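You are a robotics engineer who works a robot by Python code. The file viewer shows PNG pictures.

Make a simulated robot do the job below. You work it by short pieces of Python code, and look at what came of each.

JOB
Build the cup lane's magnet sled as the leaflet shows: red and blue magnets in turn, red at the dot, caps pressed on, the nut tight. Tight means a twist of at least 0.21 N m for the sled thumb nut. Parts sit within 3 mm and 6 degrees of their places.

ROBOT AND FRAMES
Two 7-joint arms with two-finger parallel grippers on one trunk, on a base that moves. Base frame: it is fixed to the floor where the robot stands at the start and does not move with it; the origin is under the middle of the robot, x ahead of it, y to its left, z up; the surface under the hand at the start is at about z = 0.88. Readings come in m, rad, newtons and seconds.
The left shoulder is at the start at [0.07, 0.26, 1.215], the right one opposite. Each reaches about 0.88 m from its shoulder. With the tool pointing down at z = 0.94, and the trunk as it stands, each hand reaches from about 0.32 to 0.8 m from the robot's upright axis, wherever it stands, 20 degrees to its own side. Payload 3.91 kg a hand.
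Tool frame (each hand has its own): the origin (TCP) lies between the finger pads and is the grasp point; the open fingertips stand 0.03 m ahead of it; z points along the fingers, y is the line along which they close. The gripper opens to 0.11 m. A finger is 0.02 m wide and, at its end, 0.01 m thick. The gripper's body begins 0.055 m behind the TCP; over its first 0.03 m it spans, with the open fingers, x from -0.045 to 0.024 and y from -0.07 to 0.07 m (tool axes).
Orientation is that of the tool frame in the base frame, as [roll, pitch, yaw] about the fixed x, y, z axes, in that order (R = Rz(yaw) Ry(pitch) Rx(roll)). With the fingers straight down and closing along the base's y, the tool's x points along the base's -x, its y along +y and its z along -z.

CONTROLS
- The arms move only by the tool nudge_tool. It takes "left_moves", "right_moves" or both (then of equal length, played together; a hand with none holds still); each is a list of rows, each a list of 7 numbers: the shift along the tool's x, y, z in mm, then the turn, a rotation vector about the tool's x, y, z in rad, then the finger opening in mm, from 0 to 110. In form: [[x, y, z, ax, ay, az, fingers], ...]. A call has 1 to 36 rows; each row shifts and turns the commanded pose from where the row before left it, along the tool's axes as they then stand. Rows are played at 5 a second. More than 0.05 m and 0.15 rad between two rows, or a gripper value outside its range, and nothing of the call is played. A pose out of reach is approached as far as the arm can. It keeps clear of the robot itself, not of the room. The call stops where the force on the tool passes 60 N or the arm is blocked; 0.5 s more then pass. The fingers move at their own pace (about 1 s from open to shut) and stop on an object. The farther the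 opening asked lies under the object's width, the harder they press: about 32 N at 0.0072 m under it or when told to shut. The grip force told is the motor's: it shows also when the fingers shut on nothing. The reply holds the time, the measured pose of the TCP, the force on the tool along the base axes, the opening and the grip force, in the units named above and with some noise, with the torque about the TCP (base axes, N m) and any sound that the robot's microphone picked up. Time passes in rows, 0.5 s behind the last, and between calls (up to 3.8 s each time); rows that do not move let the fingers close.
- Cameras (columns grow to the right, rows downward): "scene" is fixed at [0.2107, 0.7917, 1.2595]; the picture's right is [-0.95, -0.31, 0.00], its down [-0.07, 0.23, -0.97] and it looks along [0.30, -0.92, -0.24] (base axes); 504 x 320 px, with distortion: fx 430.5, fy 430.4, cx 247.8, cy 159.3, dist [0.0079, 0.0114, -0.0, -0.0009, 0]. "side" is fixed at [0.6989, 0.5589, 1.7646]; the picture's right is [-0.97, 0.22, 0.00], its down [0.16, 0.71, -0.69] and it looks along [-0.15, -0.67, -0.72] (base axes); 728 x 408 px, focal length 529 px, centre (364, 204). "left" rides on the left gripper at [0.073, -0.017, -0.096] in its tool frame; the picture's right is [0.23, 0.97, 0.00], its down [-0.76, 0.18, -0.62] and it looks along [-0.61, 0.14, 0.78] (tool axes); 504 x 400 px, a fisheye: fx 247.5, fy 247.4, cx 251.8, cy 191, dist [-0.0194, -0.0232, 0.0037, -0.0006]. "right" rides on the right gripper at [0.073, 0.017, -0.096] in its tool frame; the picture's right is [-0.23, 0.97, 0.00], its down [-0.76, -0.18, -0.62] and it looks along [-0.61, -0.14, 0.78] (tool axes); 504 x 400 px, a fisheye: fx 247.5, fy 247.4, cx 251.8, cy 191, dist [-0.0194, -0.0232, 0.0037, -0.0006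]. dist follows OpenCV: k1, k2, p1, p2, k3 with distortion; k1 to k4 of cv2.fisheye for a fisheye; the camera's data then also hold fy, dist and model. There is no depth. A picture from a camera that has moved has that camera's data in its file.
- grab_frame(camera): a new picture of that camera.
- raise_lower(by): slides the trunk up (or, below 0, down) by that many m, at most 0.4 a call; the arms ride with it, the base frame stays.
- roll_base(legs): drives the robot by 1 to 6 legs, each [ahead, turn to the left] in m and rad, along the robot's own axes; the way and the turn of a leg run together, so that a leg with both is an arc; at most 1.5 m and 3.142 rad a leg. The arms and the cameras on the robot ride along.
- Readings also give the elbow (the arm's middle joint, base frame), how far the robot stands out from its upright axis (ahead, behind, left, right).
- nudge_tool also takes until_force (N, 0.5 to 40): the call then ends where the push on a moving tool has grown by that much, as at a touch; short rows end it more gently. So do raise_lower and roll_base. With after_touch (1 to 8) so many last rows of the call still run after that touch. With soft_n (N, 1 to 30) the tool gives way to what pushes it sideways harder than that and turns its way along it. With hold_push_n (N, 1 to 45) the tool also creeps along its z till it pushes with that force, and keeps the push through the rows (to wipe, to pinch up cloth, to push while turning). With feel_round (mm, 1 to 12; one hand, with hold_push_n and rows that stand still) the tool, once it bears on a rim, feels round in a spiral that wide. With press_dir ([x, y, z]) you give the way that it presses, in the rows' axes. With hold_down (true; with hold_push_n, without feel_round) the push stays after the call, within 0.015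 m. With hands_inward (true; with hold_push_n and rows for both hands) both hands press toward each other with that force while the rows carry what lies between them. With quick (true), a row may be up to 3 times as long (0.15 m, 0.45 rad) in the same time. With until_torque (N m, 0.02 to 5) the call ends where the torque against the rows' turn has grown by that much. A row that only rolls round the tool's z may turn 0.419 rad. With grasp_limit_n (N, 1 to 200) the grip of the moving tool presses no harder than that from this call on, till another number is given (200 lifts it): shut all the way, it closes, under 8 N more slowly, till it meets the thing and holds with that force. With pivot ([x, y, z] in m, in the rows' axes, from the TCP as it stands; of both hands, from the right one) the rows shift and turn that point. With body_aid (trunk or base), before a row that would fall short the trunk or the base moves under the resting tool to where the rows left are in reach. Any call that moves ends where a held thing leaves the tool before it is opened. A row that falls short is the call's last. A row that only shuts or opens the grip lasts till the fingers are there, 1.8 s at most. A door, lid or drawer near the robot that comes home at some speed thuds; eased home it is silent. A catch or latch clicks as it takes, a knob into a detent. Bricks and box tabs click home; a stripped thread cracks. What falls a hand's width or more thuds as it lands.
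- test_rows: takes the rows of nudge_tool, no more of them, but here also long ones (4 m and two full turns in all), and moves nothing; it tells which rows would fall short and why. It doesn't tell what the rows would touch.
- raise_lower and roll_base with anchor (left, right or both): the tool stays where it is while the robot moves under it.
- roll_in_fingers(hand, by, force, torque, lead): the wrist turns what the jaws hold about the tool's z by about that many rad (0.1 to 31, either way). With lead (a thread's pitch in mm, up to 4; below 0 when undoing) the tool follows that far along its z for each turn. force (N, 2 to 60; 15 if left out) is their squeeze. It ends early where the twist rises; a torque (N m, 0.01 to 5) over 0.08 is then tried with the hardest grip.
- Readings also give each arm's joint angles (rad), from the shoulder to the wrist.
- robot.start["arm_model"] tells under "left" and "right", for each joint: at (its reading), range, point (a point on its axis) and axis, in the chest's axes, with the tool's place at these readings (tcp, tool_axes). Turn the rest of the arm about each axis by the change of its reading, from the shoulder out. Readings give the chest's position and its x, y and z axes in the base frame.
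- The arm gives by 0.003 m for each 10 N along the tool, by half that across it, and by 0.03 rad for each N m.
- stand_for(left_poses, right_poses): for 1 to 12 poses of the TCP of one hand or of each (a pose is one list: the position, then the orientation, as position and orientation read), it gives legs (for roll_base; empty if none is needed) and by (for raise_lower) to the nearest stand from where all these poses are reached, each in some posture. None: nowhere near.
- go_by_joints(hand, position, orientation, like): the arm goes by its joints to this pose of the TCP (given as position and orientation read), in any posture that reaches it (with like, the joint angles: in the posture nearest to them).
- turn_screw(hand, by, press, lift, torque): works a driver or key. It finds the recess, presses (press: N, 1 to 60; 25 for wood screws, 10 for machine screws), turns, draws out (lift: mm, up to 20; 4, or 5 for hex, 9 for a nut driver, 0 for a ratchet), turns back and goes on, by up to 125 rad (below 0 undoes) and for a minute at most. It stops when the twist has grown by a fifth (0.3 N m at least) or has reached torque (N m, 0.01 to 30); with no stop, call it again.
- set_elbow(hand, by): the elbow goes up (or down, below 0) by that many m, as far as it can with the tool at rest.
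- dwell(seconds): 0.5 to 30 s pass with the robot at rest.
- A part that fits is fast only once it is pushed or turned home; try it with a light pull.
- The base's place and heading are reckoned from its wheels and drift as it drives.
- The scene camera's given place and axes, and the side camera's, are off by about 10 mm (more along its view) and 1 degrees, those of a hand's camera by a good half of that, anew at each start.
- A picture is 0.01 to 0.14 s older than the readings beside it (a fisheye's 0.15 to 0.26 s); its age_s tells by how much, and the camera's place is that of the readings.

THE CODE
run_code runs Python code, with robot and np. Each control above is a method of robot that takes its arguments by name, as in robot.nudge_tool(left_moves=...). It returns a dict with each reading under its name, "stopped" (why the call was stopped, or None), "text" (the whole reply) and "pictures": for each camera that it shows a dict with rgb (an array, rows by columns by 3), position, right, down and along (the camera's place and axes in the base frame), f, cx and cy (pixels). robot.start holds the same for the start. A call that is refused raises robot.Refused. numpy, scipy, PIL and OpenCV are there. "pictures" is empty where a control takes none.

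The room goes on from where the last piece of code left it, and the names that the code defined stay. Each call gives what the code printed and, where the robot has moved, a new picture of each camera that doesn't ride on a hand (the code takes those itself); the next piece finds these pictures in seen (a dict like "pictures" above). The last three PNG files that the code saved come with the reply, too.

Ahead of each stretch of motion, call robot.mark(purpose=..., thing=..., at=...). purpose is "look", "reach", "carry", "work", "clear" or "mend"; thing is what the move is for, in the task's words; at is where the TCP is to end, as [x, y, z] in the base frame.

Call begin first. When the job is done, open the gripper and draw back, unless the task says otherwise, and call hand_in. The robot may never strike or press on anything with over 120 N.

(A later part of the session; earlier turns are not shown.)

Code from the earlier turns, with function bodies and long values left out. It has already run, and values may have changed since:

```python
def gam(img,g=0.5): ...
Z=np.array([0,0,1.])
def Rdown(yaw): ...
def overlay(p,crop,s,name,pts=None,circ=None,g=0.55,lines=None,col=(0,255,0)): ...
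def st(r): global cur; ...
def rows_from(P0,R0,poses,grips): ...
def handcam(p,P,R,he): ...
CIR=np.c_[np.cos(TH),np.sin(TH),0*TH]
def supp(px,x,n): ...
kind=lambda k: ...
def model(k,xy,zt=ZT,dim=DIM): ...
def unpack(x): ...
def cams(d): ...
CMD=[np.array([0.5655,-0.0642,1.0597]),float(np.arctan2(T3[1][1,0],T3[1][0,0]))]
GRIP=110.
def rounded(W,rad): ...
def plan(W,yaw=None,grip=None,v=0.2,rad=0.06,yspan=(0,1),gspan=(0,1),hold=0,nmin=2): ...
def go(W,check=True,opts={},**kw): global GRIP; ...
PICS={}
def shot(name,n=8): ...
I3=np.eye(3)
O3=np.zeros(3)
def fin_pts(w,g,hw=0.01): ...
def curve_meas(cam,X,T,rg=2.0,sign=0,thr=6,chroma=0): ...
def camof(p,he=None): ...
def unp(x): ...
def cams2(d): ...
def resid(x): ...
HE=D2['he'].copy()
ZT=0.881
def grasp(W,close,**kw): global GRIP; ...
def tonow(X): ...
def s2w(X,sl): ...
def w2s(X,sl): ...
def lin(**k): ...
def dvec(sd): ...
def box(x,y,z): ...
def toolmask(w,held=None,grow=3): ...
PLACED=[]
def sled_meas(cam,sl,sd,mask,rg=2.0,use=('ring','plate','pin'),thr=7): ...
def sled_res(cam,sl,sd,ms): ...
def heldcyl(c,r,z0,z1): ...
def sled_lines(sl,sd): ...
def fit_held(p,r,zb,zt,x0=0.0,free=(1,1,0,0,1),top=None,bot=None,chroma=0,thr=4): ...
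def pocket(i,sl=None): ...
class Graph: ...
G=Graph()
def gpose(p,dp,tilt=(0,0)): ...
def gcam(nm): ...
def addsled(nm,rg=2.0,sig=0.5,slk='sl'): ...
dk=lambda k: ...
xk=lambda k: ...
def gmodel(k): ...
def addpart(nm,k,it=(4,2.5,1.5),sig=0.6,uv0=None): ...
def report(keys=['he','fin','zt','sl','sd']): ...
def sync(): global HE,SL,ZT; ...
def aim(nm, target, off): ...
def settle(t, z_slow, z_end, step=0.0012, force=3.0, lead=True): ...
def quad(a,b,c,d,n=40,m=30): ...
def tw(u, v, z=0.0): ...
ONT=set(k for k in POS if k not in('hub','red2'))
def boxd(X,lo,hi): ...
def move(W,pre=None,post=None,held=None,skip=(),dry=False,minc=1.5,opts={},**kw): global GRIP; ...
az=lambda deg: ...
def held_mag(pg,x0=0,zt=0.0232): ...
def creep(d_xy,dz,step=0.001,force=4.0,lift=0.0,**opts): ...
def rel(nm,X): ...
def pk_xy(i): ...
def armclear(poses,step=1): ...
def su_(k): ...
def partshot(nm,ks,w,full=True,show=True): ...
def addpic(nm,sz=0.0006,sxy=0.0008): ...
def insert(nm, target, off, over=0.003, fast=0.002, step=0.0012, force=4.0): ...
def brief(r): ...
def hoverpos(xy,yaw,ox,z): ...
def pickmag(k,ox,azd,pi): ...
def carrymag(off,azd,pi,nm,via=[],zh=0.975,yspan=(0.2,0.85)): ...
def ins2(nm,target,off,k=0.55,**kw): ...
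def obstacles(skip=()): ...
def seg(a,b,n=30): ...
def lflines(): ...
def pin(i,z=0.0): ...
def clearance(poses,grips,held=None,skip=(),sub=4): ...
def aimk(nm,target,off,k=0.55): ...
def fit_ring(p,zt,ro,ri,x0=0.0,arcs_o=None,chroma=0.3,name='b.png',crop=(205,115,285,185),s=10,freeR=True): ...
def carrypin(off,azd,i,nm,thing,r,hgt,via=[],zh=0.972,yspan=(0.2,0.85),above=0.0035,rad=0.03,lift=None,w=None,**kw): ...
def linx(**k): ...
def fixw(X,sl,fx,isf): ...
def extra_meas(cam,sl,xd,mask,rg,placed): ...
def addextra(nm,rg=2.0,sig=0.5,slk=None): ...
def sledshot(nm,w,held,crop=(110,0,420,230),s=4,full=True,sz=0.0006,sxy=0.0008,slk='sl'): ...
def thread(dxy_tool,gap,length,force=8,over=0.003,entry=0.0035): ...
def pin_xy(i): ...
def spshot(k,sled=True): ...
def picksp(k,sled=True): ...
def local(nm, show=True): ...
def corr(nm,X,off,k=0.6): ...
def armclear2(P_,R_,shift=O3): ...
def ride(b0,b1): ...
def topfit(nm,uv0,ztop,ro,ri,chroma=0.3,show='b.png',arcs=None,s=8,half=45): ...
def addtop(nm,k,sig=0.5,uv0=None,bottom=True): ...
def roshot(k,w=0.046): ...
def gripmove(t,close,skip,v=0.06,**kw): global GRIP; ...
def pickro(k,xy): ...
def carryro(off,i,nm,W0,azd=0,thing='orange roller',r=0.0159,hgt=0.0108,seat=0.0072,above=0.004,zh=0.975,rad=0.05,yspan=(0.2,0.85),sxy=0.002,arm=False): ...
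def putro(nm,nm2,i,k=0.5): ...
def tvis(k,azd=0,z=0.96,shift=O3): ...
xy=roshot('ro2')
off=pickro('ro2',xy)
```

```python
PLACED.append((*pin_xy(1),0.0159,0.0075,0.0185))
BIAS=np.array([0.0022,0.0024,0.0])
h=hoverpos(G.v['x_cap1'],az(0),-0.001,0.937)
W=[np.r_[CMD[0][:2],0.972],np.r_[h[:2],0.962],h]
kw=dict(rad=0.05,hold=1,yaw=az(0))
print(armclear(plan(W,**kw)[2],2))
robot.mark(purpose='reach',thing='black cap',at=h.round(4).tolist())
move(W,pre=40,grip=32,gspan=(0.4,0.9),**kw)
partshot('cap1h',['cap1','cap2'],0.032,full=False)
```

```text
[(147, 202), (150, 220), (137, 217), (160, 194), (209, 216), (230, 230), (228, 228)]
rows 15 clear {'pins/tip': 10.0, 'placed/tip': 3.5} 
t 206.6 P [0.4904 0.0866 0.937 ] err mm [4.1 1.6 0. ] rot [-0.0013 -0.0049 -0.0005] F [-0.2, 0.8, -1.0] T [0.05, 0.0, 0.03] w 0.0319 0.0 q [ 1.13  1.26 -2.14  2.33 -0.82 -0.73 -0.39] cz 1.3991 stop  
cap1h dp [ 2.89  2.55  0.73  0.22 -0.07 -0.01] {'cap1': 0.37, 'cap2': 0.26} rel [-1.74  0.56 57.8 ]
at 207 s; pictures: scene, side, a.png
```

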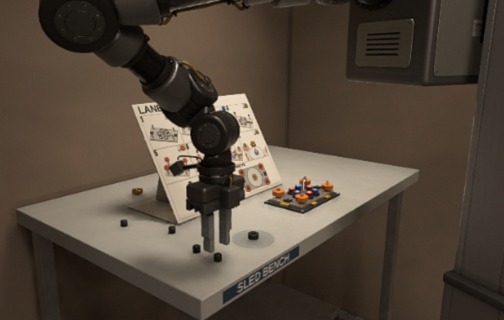

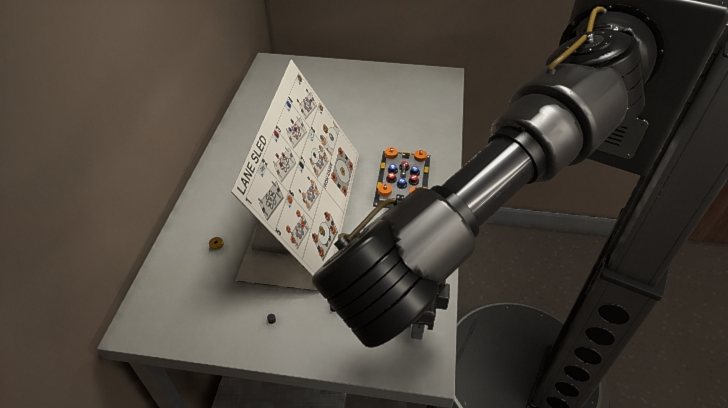

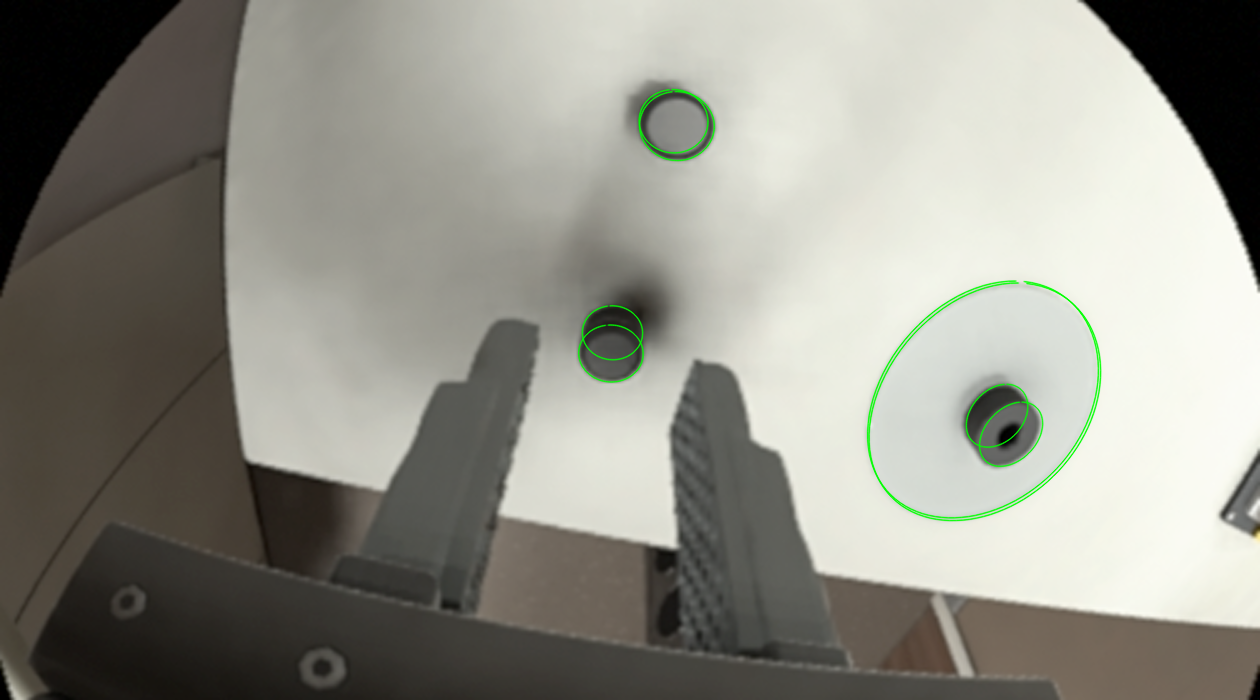

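```python
print({k:v for k,v in G.v.items() if k.startswith('d_') or k.startswith('dim')})
print([k for k in G.v if not k.startswith('p_')])
from PIL import Image
im=PICS['cap1h']['rgb']; 
a=Image.fromarray(gam(im[105:165,215:275],0.6).astype(np.uint8)).resize((720,720),Image.BICUBIC); b=Image.fromarray(gam(im[20:80,240:300],0.6).astype(np.uint8)).resize((720,720),Image.BICUBIC)
c=Image.new('RGB',(1440,720)); c.paste(a,(0,0)); c.paste(b,(720,0)); c.save('c.png')
```

```text
{'d_red': array([0.0088, 0.0021, 0.0139]), 'd_cap': array([ 0.0078, -0.    ,  0.0119]), 'd_disc': array([0.0445, 0.    , 0.0014]), 'd_hub': array([0.0118, 0.0026, 0.0127]), 'd_sp': array([ 0.0077, -0.    ,  0.007 ]), 'd_ro': array([0.0159, 0.    , 0.0108]), 'd_nut': array([0.0153, 0.    , 0.0093])}
['he', 'fin', 'zt', 'sd', 'sl', 'tilt', 'd_red', 'd_cap', 'd_disc', 'd_hub', 'd_sp', 'd_ro', 'd_nut', 'x_red1', 'x_red2', 'x_red3', 'x_blue1', 'x_blue2', 'x_blue3', 'x_sp1', 'x_sp2', 'x_sp3', 'x_sp4', 'x_ro1', 'x_ro2', 'x_ro3', 'x_ro4', 'x_cap1', 'x_cap2', 'x_cap3', 'x_cap4', 'x_nut', 'x_disc', 'xd', 'fx', 'h_ro', 'h_nut']
at 207 s; pictures: c.png
```

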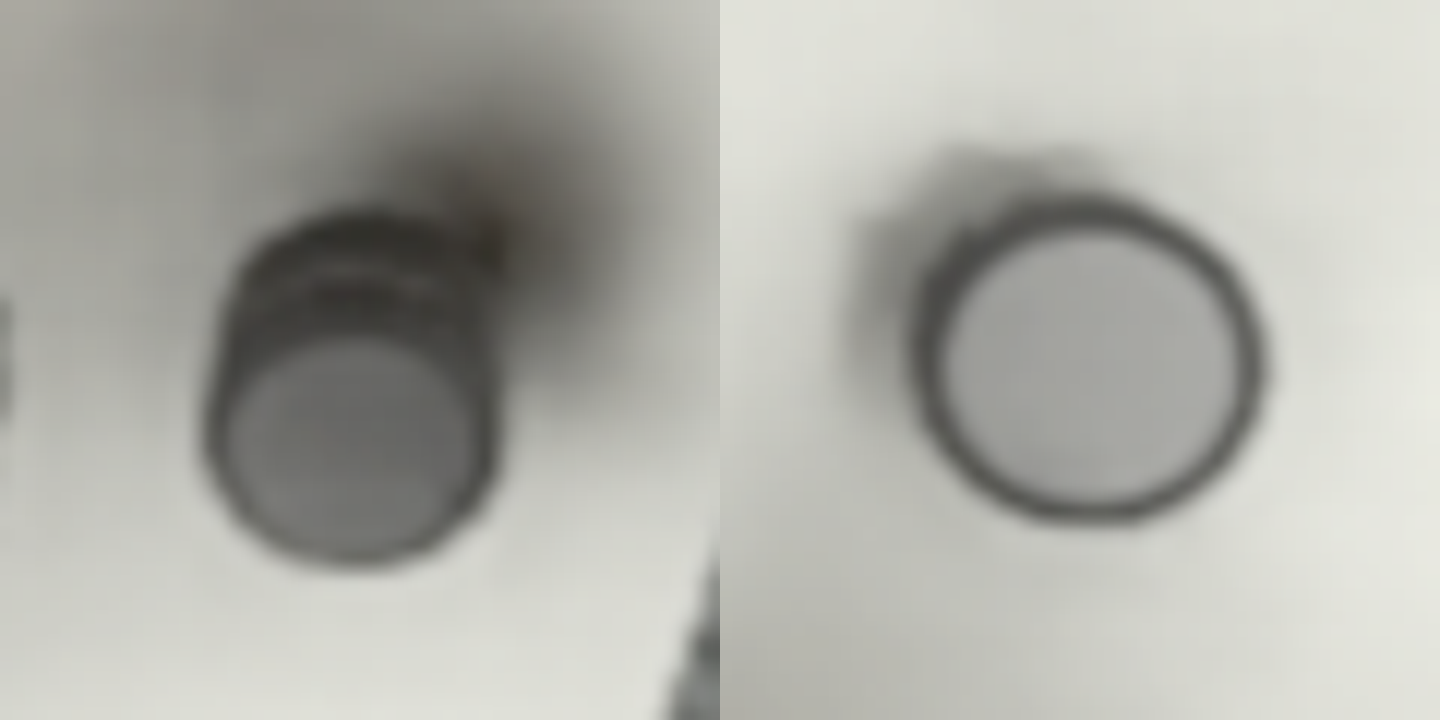

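```python
def pickcap(k,zb0=0.0325):
    t=aim(k+'h',np.r_[G.v[xk(k)],ZT],np.array([-0.0003,0,zb0])); print('corr',(t-CMD[0])*1000)
    robot.mark(purpose='reach',thing='black cap',at=(t+BIAS).round(4).tolist())
    gripmove(t,7,[k],grip=27); ONT.discard(k)
    pg=shot(k+'g'); pg['mask']=toolmask(0.015)
    zb=0.5*zb0+0.5*(pg['rd'][0][2]-ZT)
    v,rms,n=fit_held(pg,0.0078,zb,zb-0.0115,free=(1,1,0,0,0)); print('held',v*1000,rms,n)
    cam=handcam(pg,O3,I3,HE)
    overlay(cam,(210,115,280,185),12,'b.png',lines=[np.array([v[0],v[1],z])+v[2]*CIR for z in v[3:]],g=0.5)
    return np.array([v[0],v[1]*0.5,zb])
off=pickcap('cap1'); print(off*1000)
```

```text
corr [ -1.4701   0.0246 -25.3019]
clear {}
t 208.7 P [0.486  0.0873 0.9105] err mm [ 1.2  2.3 -1.2] rot [-0.0026 -0.0022  0.0015] F [-0.2, 0.4, -0.1] T [0.0, 0.01, -0.01] w 0.015 24.1 q [ 1.05  1.23 -2.13  2.26 -0.71 -0.74 -0.47] cz 1.3991 stop  {'left_mean force': [0.17, 0.26, -0.46]}
held [ 0.3165 -0.222   7.8    31.6478 20.1478] 0.2732858681122868 39
[ 0.3165 -0.111  31.6478]
at 209 s; pictures: scene, side, b.png
```

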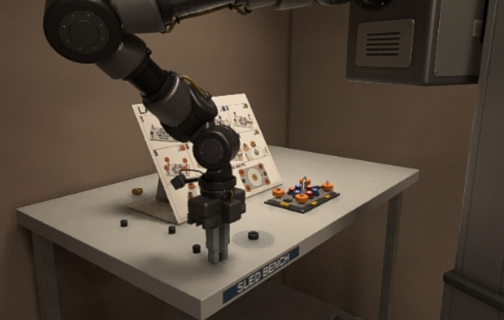

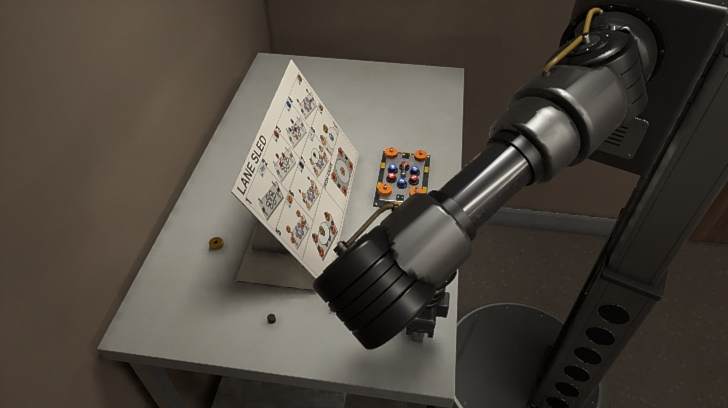

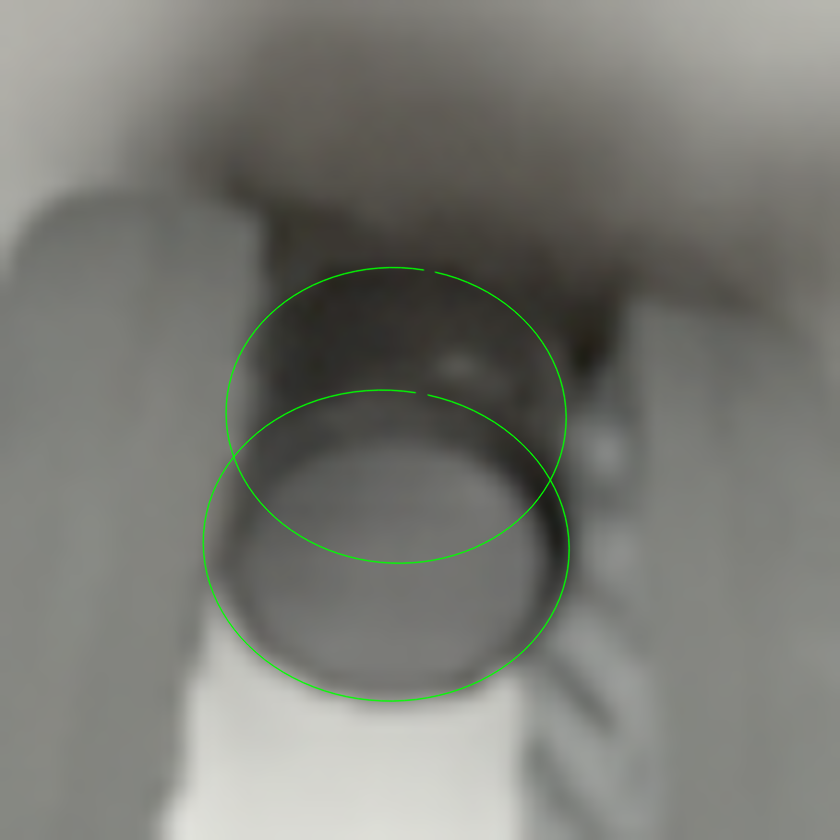

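```python
off=np.array([0.0,-0.0001,0.0318])
carryro(off,0,'c1',[np.r_[CMD[0][:2],0.972]],thing='black cap',r=0.0078,hgt=0.012,seat=0.0195,zh=0.98,arm=True)
p=PICS['c1']; cam=handcam(p,O3,I3,HE)
v,rms,n=fit_held(p,0.0078,off[2],off[2]-0.0115,free=(1,1,0,0,0),chroma=0.3); print('held',v*1000,rms,n)
overlay(cam,(210,110,280,180),12,'b.png',lines=[np.array([v[0],v[1],z])+v[2]*CIR for z in v[3:]],g=0.5)
```

```text
[(221, 221), (231, 231), (207, 214), (150, 194), (140, 226), (155, 230), (178, 226), (195, 221), (200, 212)]
rows 18 clear {'pins/tip': 7.6, 'pins/held': 5.0} 
t 212.6 P [ 0.3372 -0.3687  0.9577] err mm [ 2.2  1.9 -1. ] rot [-0.0026 -0.0022 -0.0005] F [0.7, 0.9, 0.3] T [-0.01, 0.02, -0.02] w 0.015 23.9 q [ 1.37 -0.15 -1.99  1.51 -1.17 -0.18  0.47] cz 1.406 stop  
c1 dp [ 2.21  2.93 -0.52  0.42 -0.53  2.14] rms 0.55 0.7 n 90 38 sl [ 0.3953 -0.3204  0.8939 -0.3845]
pin top [ 0.09  0.34 35.28] part [ 0.  -0.1 31.8]
held [ 0.2772  0.1384  7.8    31.8    20.3   ] 0.17877022705069476 37
at 213 s; pictures: scene, side, a.png, b.png
```

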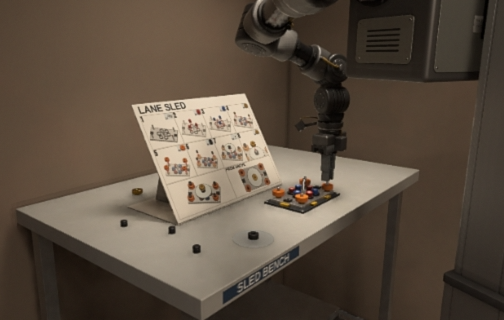

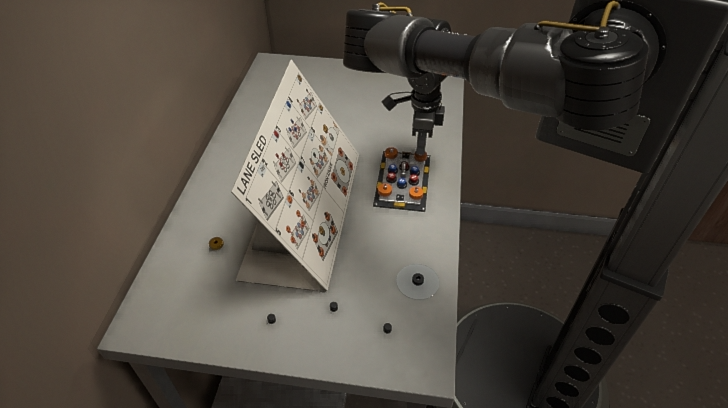

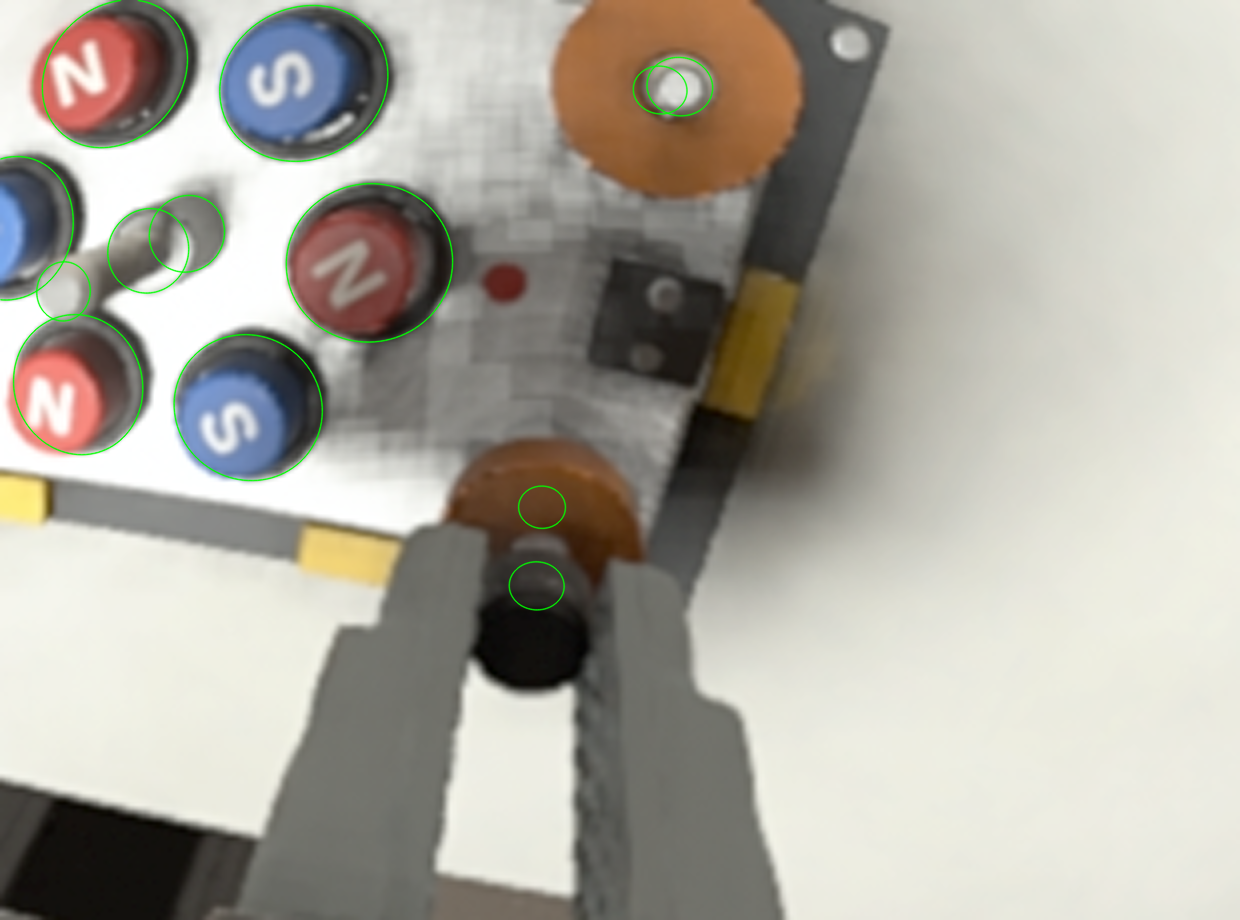

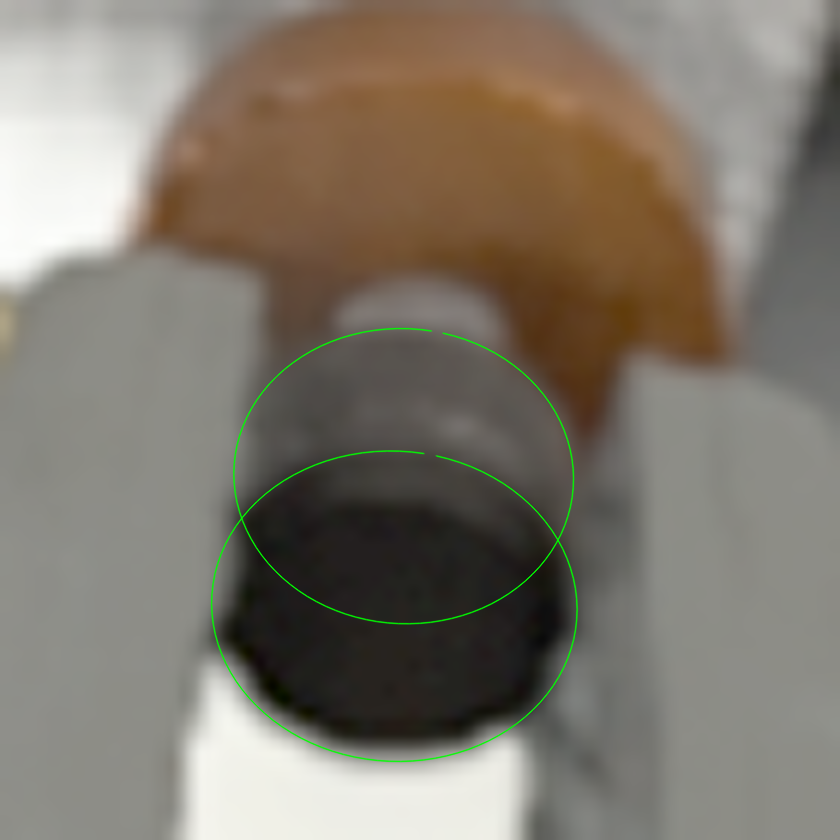

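```python
off=np.array([0.0002,0.0,0.0318])
Rr=Rdown(CMD[1]); a=CMD[0]+Rr@np.array([-0.0005,0.0002,0])
zs=[0.001,0.0028,0.0046,0.0064,0.0082,0.010,0.0118,0.0131,0.0144,0.0157,0.017]
poses=[(a-Z*z,Rr) for z in zs]
r=st(robot.nudge_tool(left_moves=rows_from(CMD[0],Rr,poses,[GRIP]*len(poses)),until_force=8))
CMD[0]=np.r_[a[:2],poses[-1][0][2] if r['stopped'] is None else r['left_position'][2]]; brief(r); print(r['text'])
def capshot(nm,i):
    sledshot(nm,0.015,(off[0],0.0078,off[2]-0.012,off[2]),sxy=0.002,sz=0.001,full=False); d=rel(nm,pin(i,0.029))-off*1000; print('pin top - cap bottom',d)
    p=PICS[nm]; cam=handcam(p,O3,I3,HE)
    v,rms,n=fit_held(p,0.0078,off[2],off[2]-0.0115,x0=off[0],free=(1,1,0,0,0),chroma=0.3); print('held',v*1000,rms,n)
    overlay(cam,(210,110,280,180),12,'b.png',lines=[np.array([off[0],off[1],z])+v[2]*CIR for z in v[3:]],g=0.5); return d
capshot('c1b',0)
```

```text
t 215.1 P [ 0.3365 -0.3684  0.9462] err mm [2.  2.2 0. ] rot [-0.0026 -0.0022  0.0015] F [0.0, 0.5, 0.5] T [-0.03, -0.08, 0.02] w 0.015 24.1 q [ 1.35 -0.16 -2.    1.48 -1.16 -0.19  0.45] cz 1.405 stop stopped in row 10 (left hand): the force on the tool changed by as much as was asked; the  
clock: 215.1
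left_position: [0.3365, -0.3684, 0.9462]
left_orientation: [3.14, -0.003, -0.383]
left_force: [0.0, 0.5, 0.5]
left_ft_torque: [-0.03, -0.08, 0.02]
left_grip_width: 0.015
left_finger_force: 24.1
left_joint angles: [1.347, -0.155, -2.002, 1.485, -1.159, -0.188, 0.45]
left_elbow: [0.4923, -0.227, 1.3102]
right_position: [0.0592, -0.6477, 1.3307]
right_orientation: [3.141, 0.0, 2.387]
right_force: [-0.3, 0.1, -0.2]
right_ft_torque: [-0.01, -0.02, -0.04]
right_grip_width: 0.11
right_finger_force: 0.1
right_joint angles: [-0.307, 2.311, 0.396, 2.122, -1.15, 0.576, 2.515]
right_elbow: [-0.1709, -0.5699, 1.6472]
left joints allow a turn about the tool's z of: [3.665, -2.618]
trunk travel left (down, up): [-0.915, 0.025]
robot x, y, heading: [0.0639, -0.0598, -0.755]
stands out: [0.498, 0.284, 0.325, 0.615]
chest position: [0.0639, -0.0608, 1.405]
chest axes: [[0.7292, -0.6843, 0.0], [0.6843, 0.7292, 0.0002], [-0.0001, -0.0002, 1.0]]
stopped in row 10 (left hand): the force on the tool changed by as much as was asked; the commanded pose now lies on the row's line, as far along as the tool got
c1b dp [ 2.06  2.58  0.83 -0.13 -0.4   0.57] rms 0.59 0.67 n 89 37 sl [ 0.3953 -0.3204  0.8939 -0.3845]
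pin top - cap bottom [ 0.45 -0.22 -7.68]
held [ 0.1967 -0.      7.8    31.8    20.3   ] 0.3625004574339026 39
at 215 s; pictures: scene, side, a.png, b.png
```

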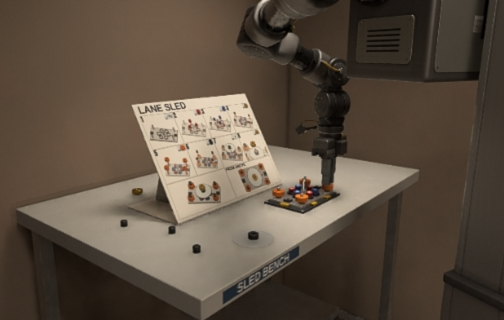

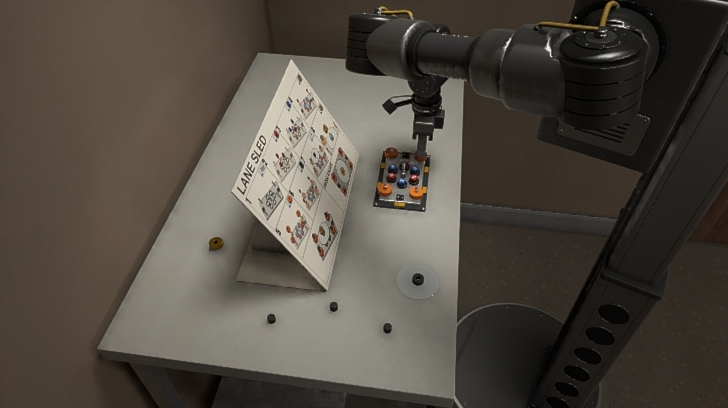

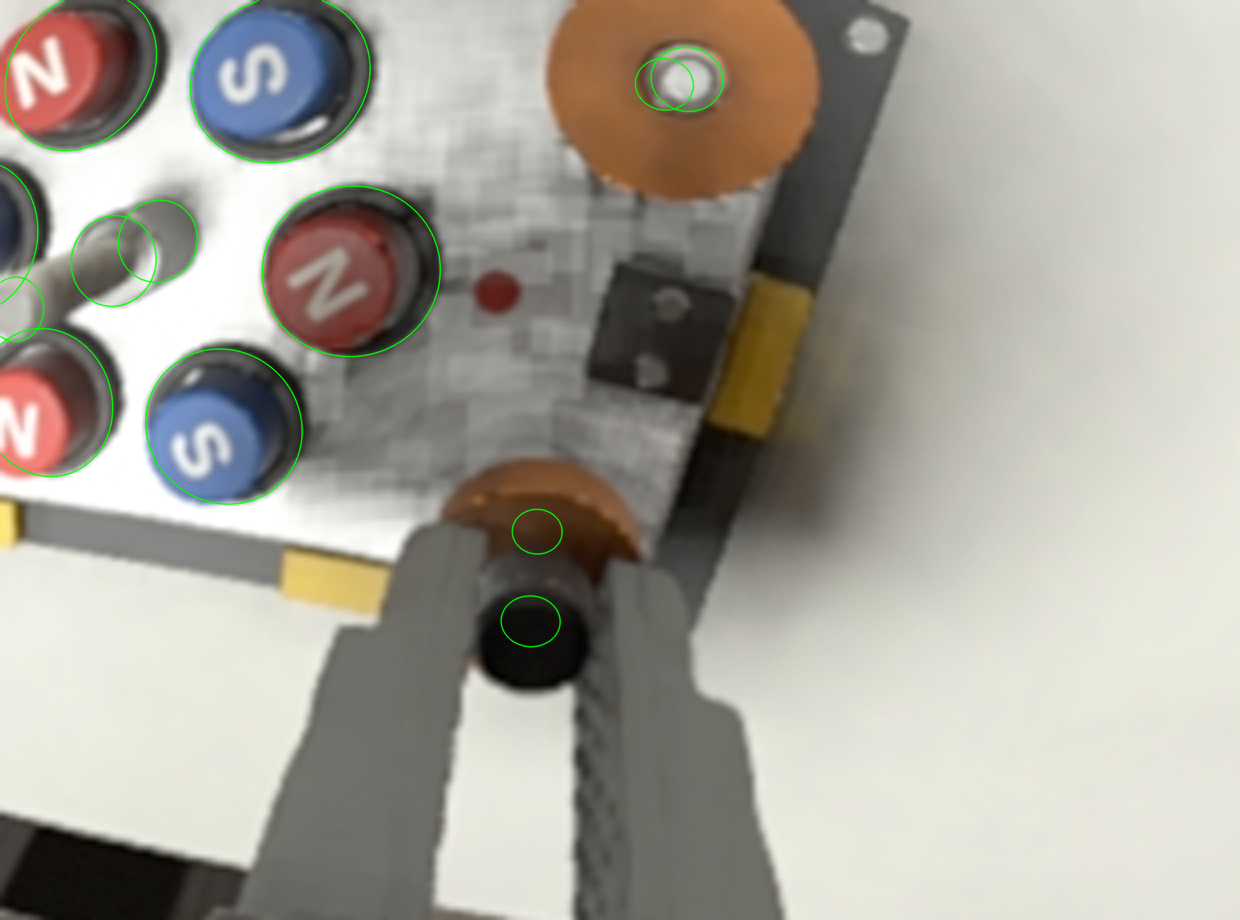

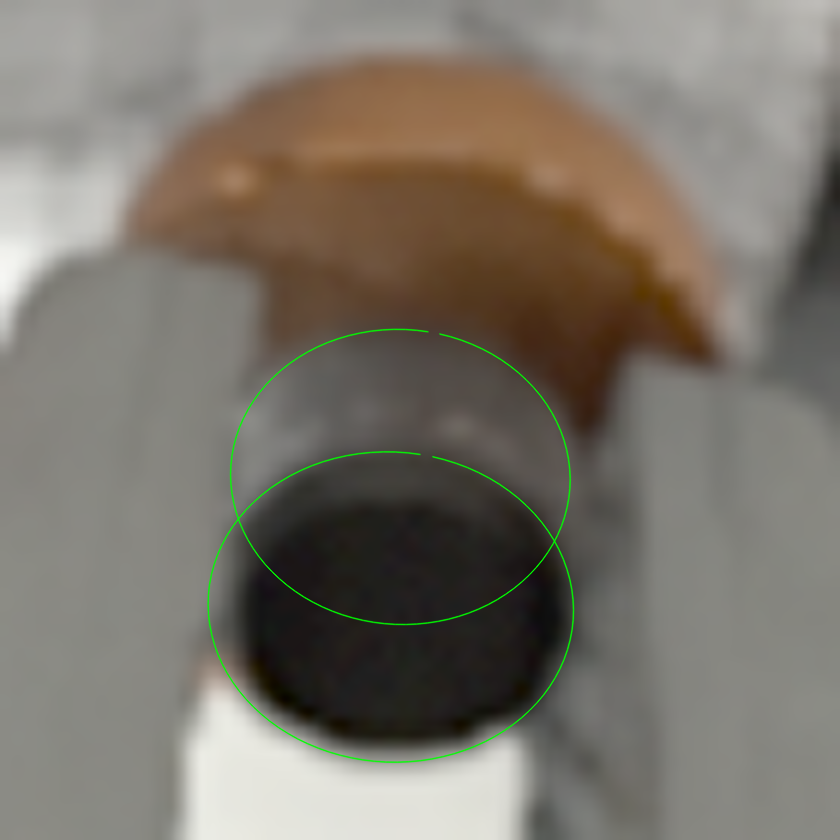

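```python
robot.mark(purpose='work',thing='black cap',at=(CMD[0]+BIAS-Z*0.002).round(4).tolist())
z0=CMD[0][2]
r=st(robot.nudge_tool(left_moves=[[0,0,2.0,0,0,0,GRIP]]*7,until_force=28))
CMD[0][2]=r['left_position'][2] if r['stopped'] else z0-0.014; brief(r); print([l for l in r['text'].split('\n') if not l.startswith(('right','left_','chest'))])
capshot('c1c',0)
```

```text
t 217.3 P [ 0.3351 -0.3686  0.9446] err mm [0.6 2.  0. ] rot [-0.0013 -0.0049  0.0015] F [1.3, 0.0, 2.9] T [0.02, -0.03, -0.01] w 0.015 23.6 q [ 1.34 -0.16 -2.    1.48 -1.16 -0.19  0.44] cz 1.4043 stop stopped in row 7 (left hand): the force on the tool changed by as much as was asked; the c {'heard': 'snap'}
['clock: 217.3', "left joints allow a turn about the tool's z of: [3.665, -2.618]", 'trunk travel left (down, up): [-0.915, 0.025]', 'robot x, y, heading: [0.0639, -0.0598, -0.755]', 'stands out: [0.498, 0.284, 0.325, 0.615]', 'heard: snap', "stopped in row 7 (left hand): the force on the tool changed by as much as was asked; the commanded pose now lies on the row's line, as far along as the tool got"]
c1c dp [ 2.12  2.61 -0.39 -0.59 -0.08  0.6 ] rms 0.49 0.65 n 83 37 sl [ 0.3953 -0.3204  0.8939 -0.3845]
pin top - cap bottom [  0.39  -0.14 -10.51]
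held [-1.0837 -0.017   7.8    31.8    20.3   ] 0.32571626768029927 31
at 217 s; pictures: scene, side, a.png, b.png
```

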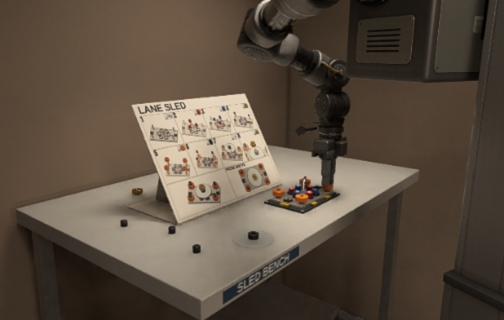

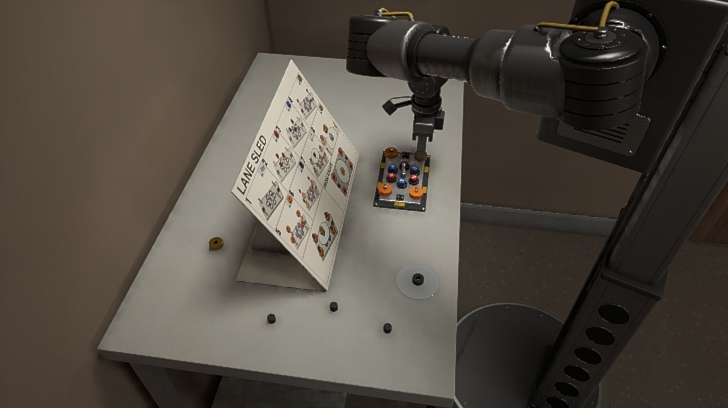

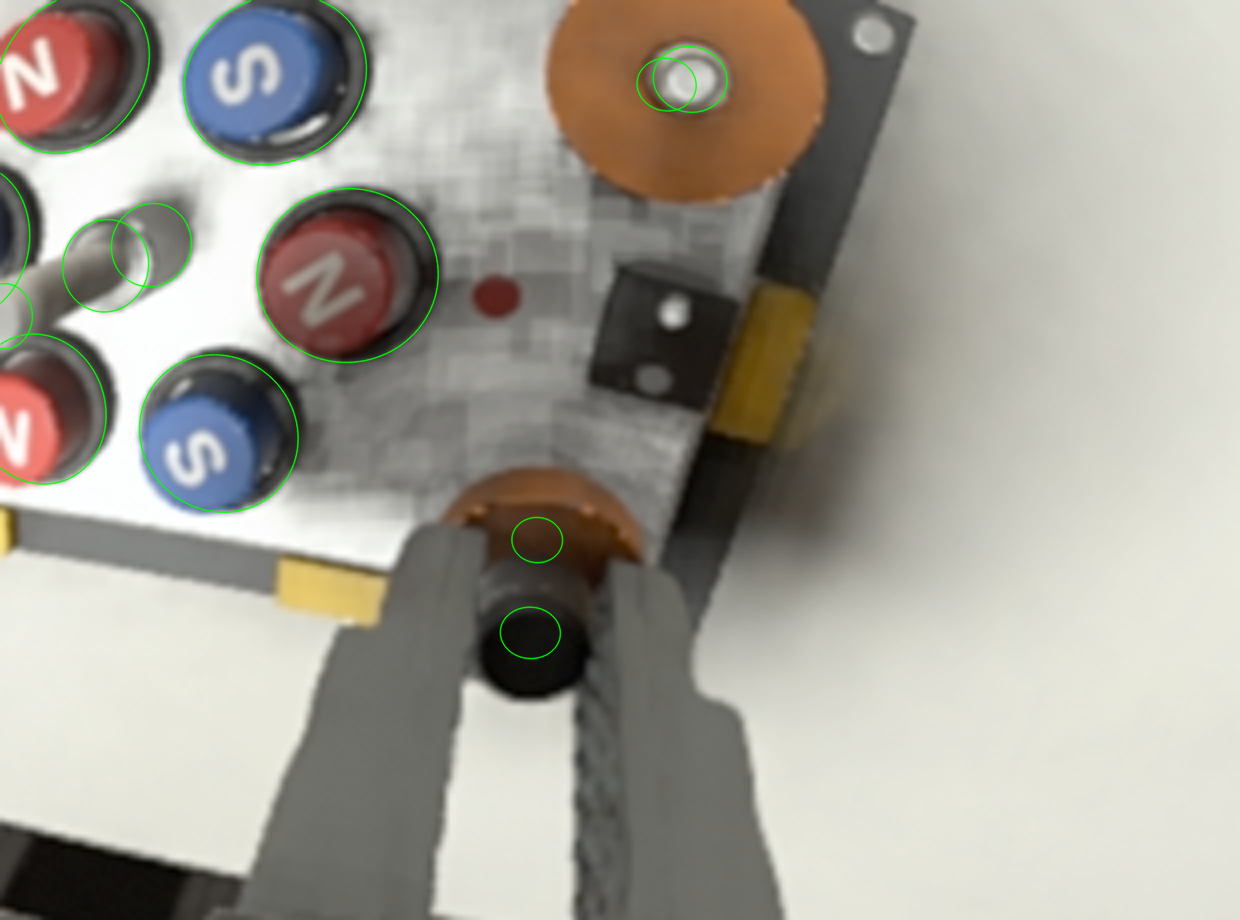

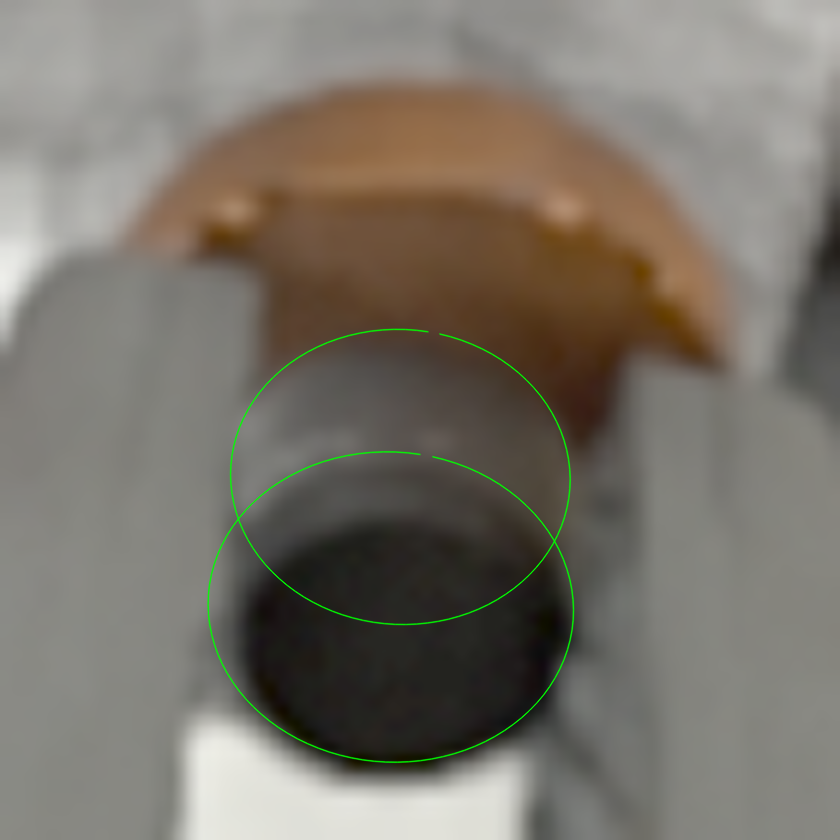

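```python
def pull(d=2.6):
    robot.mark(purpose='work',thing='black cap',at=(CMD[0]+BIAS+Z*d/1000).round(4).tolist())
    r=st(robot.nudge_tool(left_moves=[[0,0,-d,0,0,0,GRIP]]+[[0,0,0,0,0,0,GRIP]]*3)); CMD[0][2]+=d/1000; brief(r); return r
pull(); capshot('c1d',0)
```

```text
t 218.2 P [ 0.3353 -0.368   0.9446] err mm [ 0.8  2.6 -2.6] rot [-0.0026 -0.0022 -0.0005] F [-0.3, -0.9, -4.0] T [-0.01, 0.02, 0.0] w 0.015 23.8 q [ 1.34 -0.15 -2.    1.48 -1.16 -0.2   0.45] cz 1.4038 stop  {'left_mean force': [-0.23, -0.18, -4.48]}
c1d dp [ 2.15  2.8  -2.62  0.15 -0.3   3.11] rms 0.58 0.76 n 84 35 sl [ 0.3953 -0.3204  0.8939 -0.3845]
pin top - cap bottom [  0.46   0.01 -10.14]
held [-0.9131 -0.1549  7.8    31.8    20.3   ] 0.3121654450716668 37
at 218 s; pictures: scene, side, a.png, b.png
```

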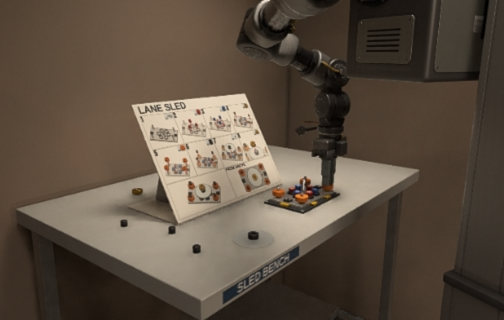

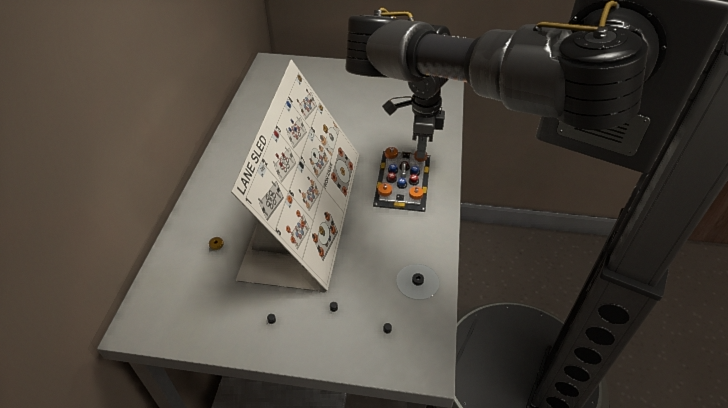

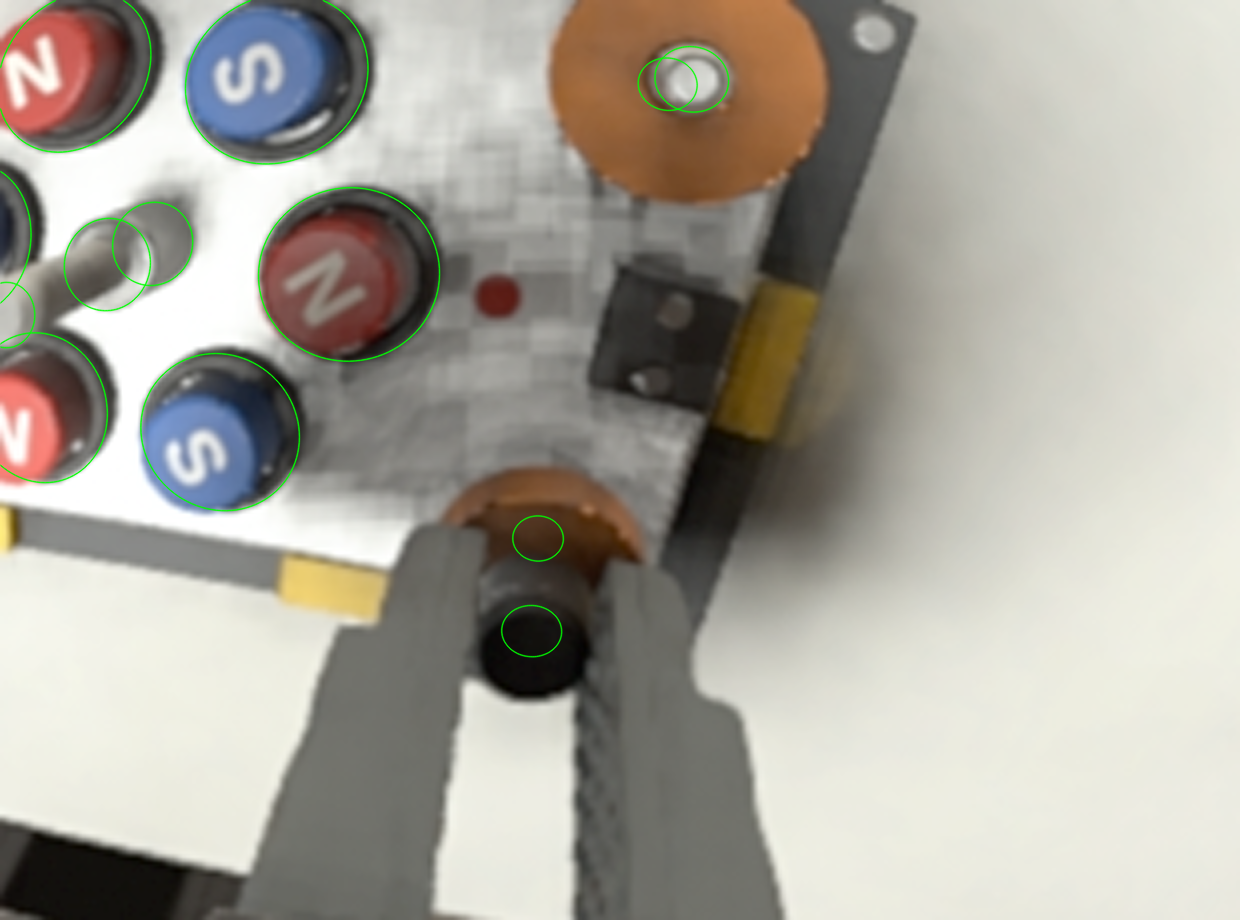

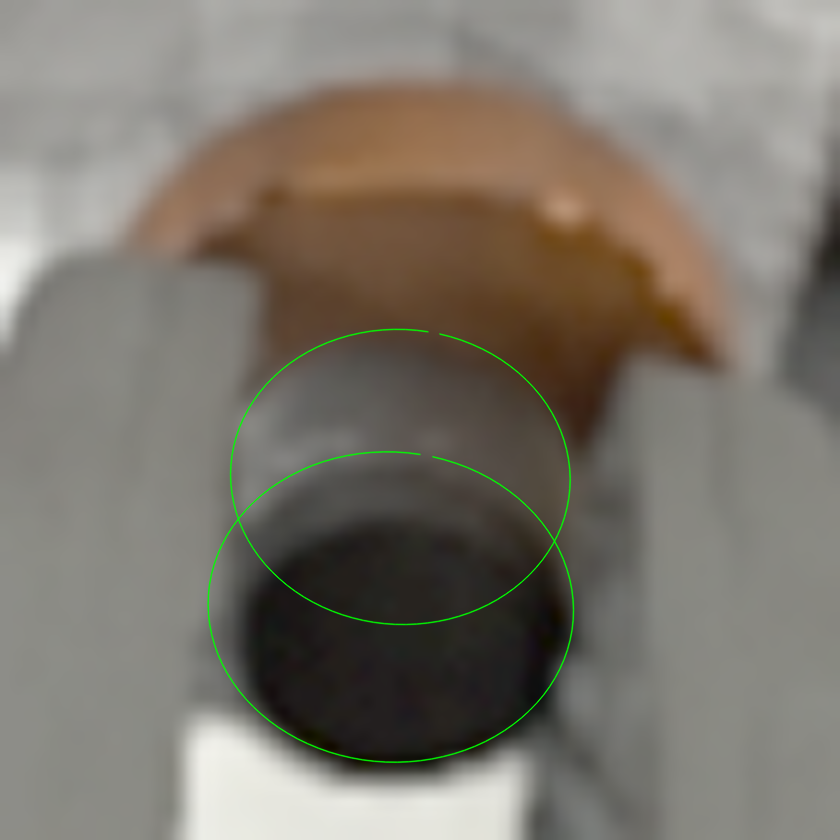

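```python
PLACED.append((*pin_xy(0),0.0078,0.0205,0.0325))
def tocap(k,others,via=[],zup=0.978):
    h=hoverpos(G.v[xk(k)],az(0),-0.0005,0.937)
    W=[np.r_[CMD[0][:2],zup]]+via+[np.r_[h[:2],0.964],h]
    kw=dict(rad=0.05,hold=1,yaw=az(0))
    print(armclear(plan(W,**kw)[2],2))
    robot.mark(purpose='reach',thing='black cap',at=(h+BIAS).round(4).tolist())
    move(W,pre=26,grip=31,gspan=(0.4,0.9),**kw)
    partshot(k+'h',[k]+others,0.031,full=False)
tocap('cap2',[])
```

```text
[(199, 210), (187, 219), (167, 214), (147, 209), (153, 202), (190, 193), (192, 192), (192, 192), (188, 188)]
rows 18 clear {'pins/tip': 8.7, 'placed/tip': 3.4} 
t 222.2 P [0.5399 0.0649 0.9348] err mm [ 1.5  1.7 -2.2] rot [-0.0019 -0.0003 -0.0005] F [0.0, 0.0, -0.6] T [0.04, -0.01, -0.03] w 0.031 0.0 q [ 1.22  1.24 -2.13  2.19 -0.84 -0.57 -0.44] cz 1.4034 stop  
cap2h dp [-0.55  2.49 -0.47  0.27  0.15  0.01] {'cap2': 0.51} rel [ 2.13 -1.03 56.6 ]
at 222 s; pictures: scene, side, a.png
```

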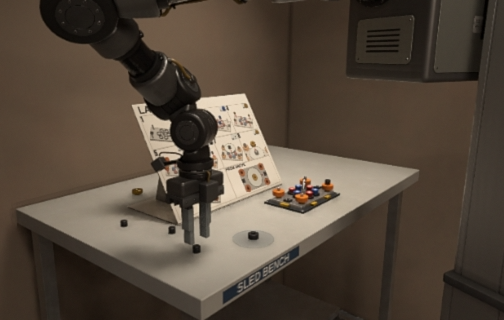

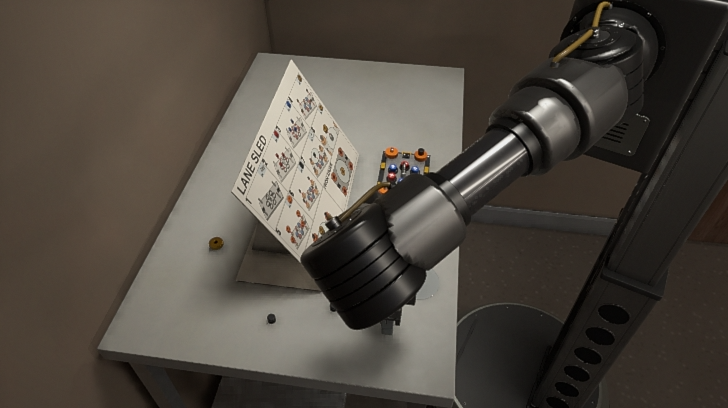

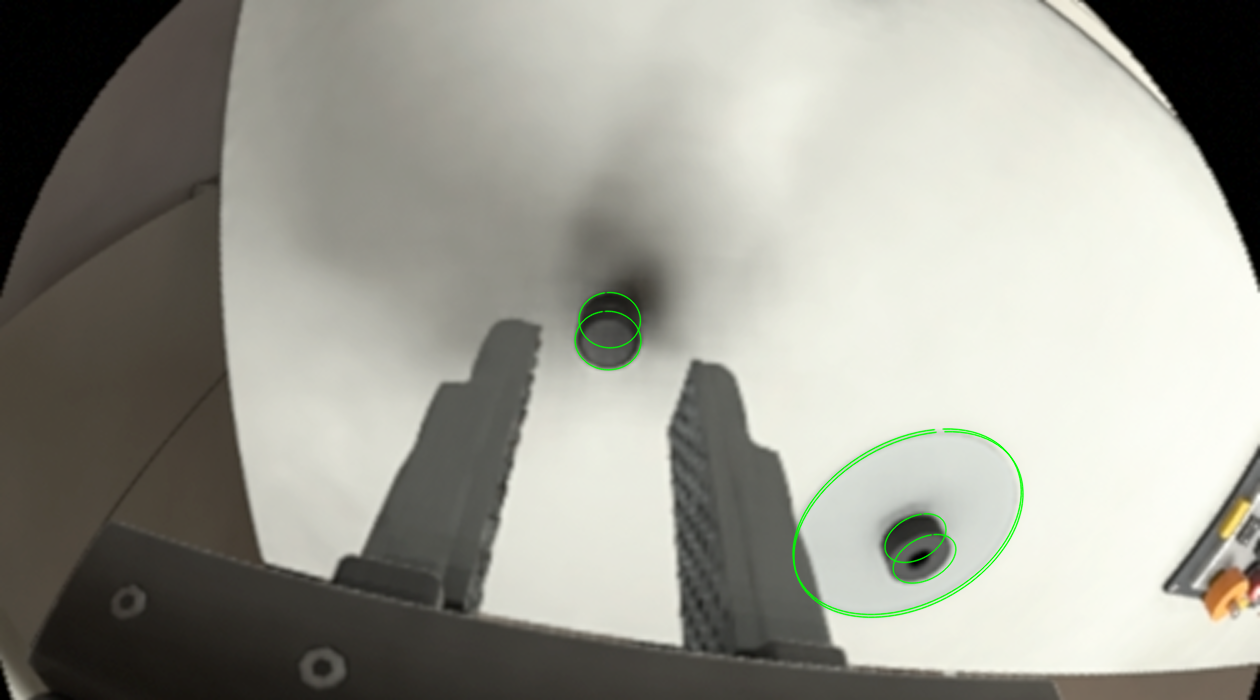

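```python
G.v['p_cap2h'][:3]=0.65*G.v['p_cap2h'][:3]+0.35*np.array([0.0018,0.002,-0.0015])
off=pickcap('cap2'); print(off*1000)
```

```text
corr [  1.7949   0.1834 -23.74  ]
clear {}
t 224.3 P [0.5418 0.0658 0.9107] err mm [ 1.6  2.4 -2.6] rot [-0.0019 -0.0003  0.0015] F [-0.7, 0.0, -0.4] T [0.01, 0.01, 0.03] w 0.0147 26.7 q [ 1.16  1.21 -2.13  2.12 -0.76 -0.57 -0.49] cz 1.4034 stop  {'left_mean force': [-0.1, -0.16, 0.14]}
held [-0.9582 -0.0882  7.8    31.6467 20.1467] 0.2353809995364773 42
[-0.9582 -0.0441 31.6467]
at 224 s; pictures: scene, side, b.png
```

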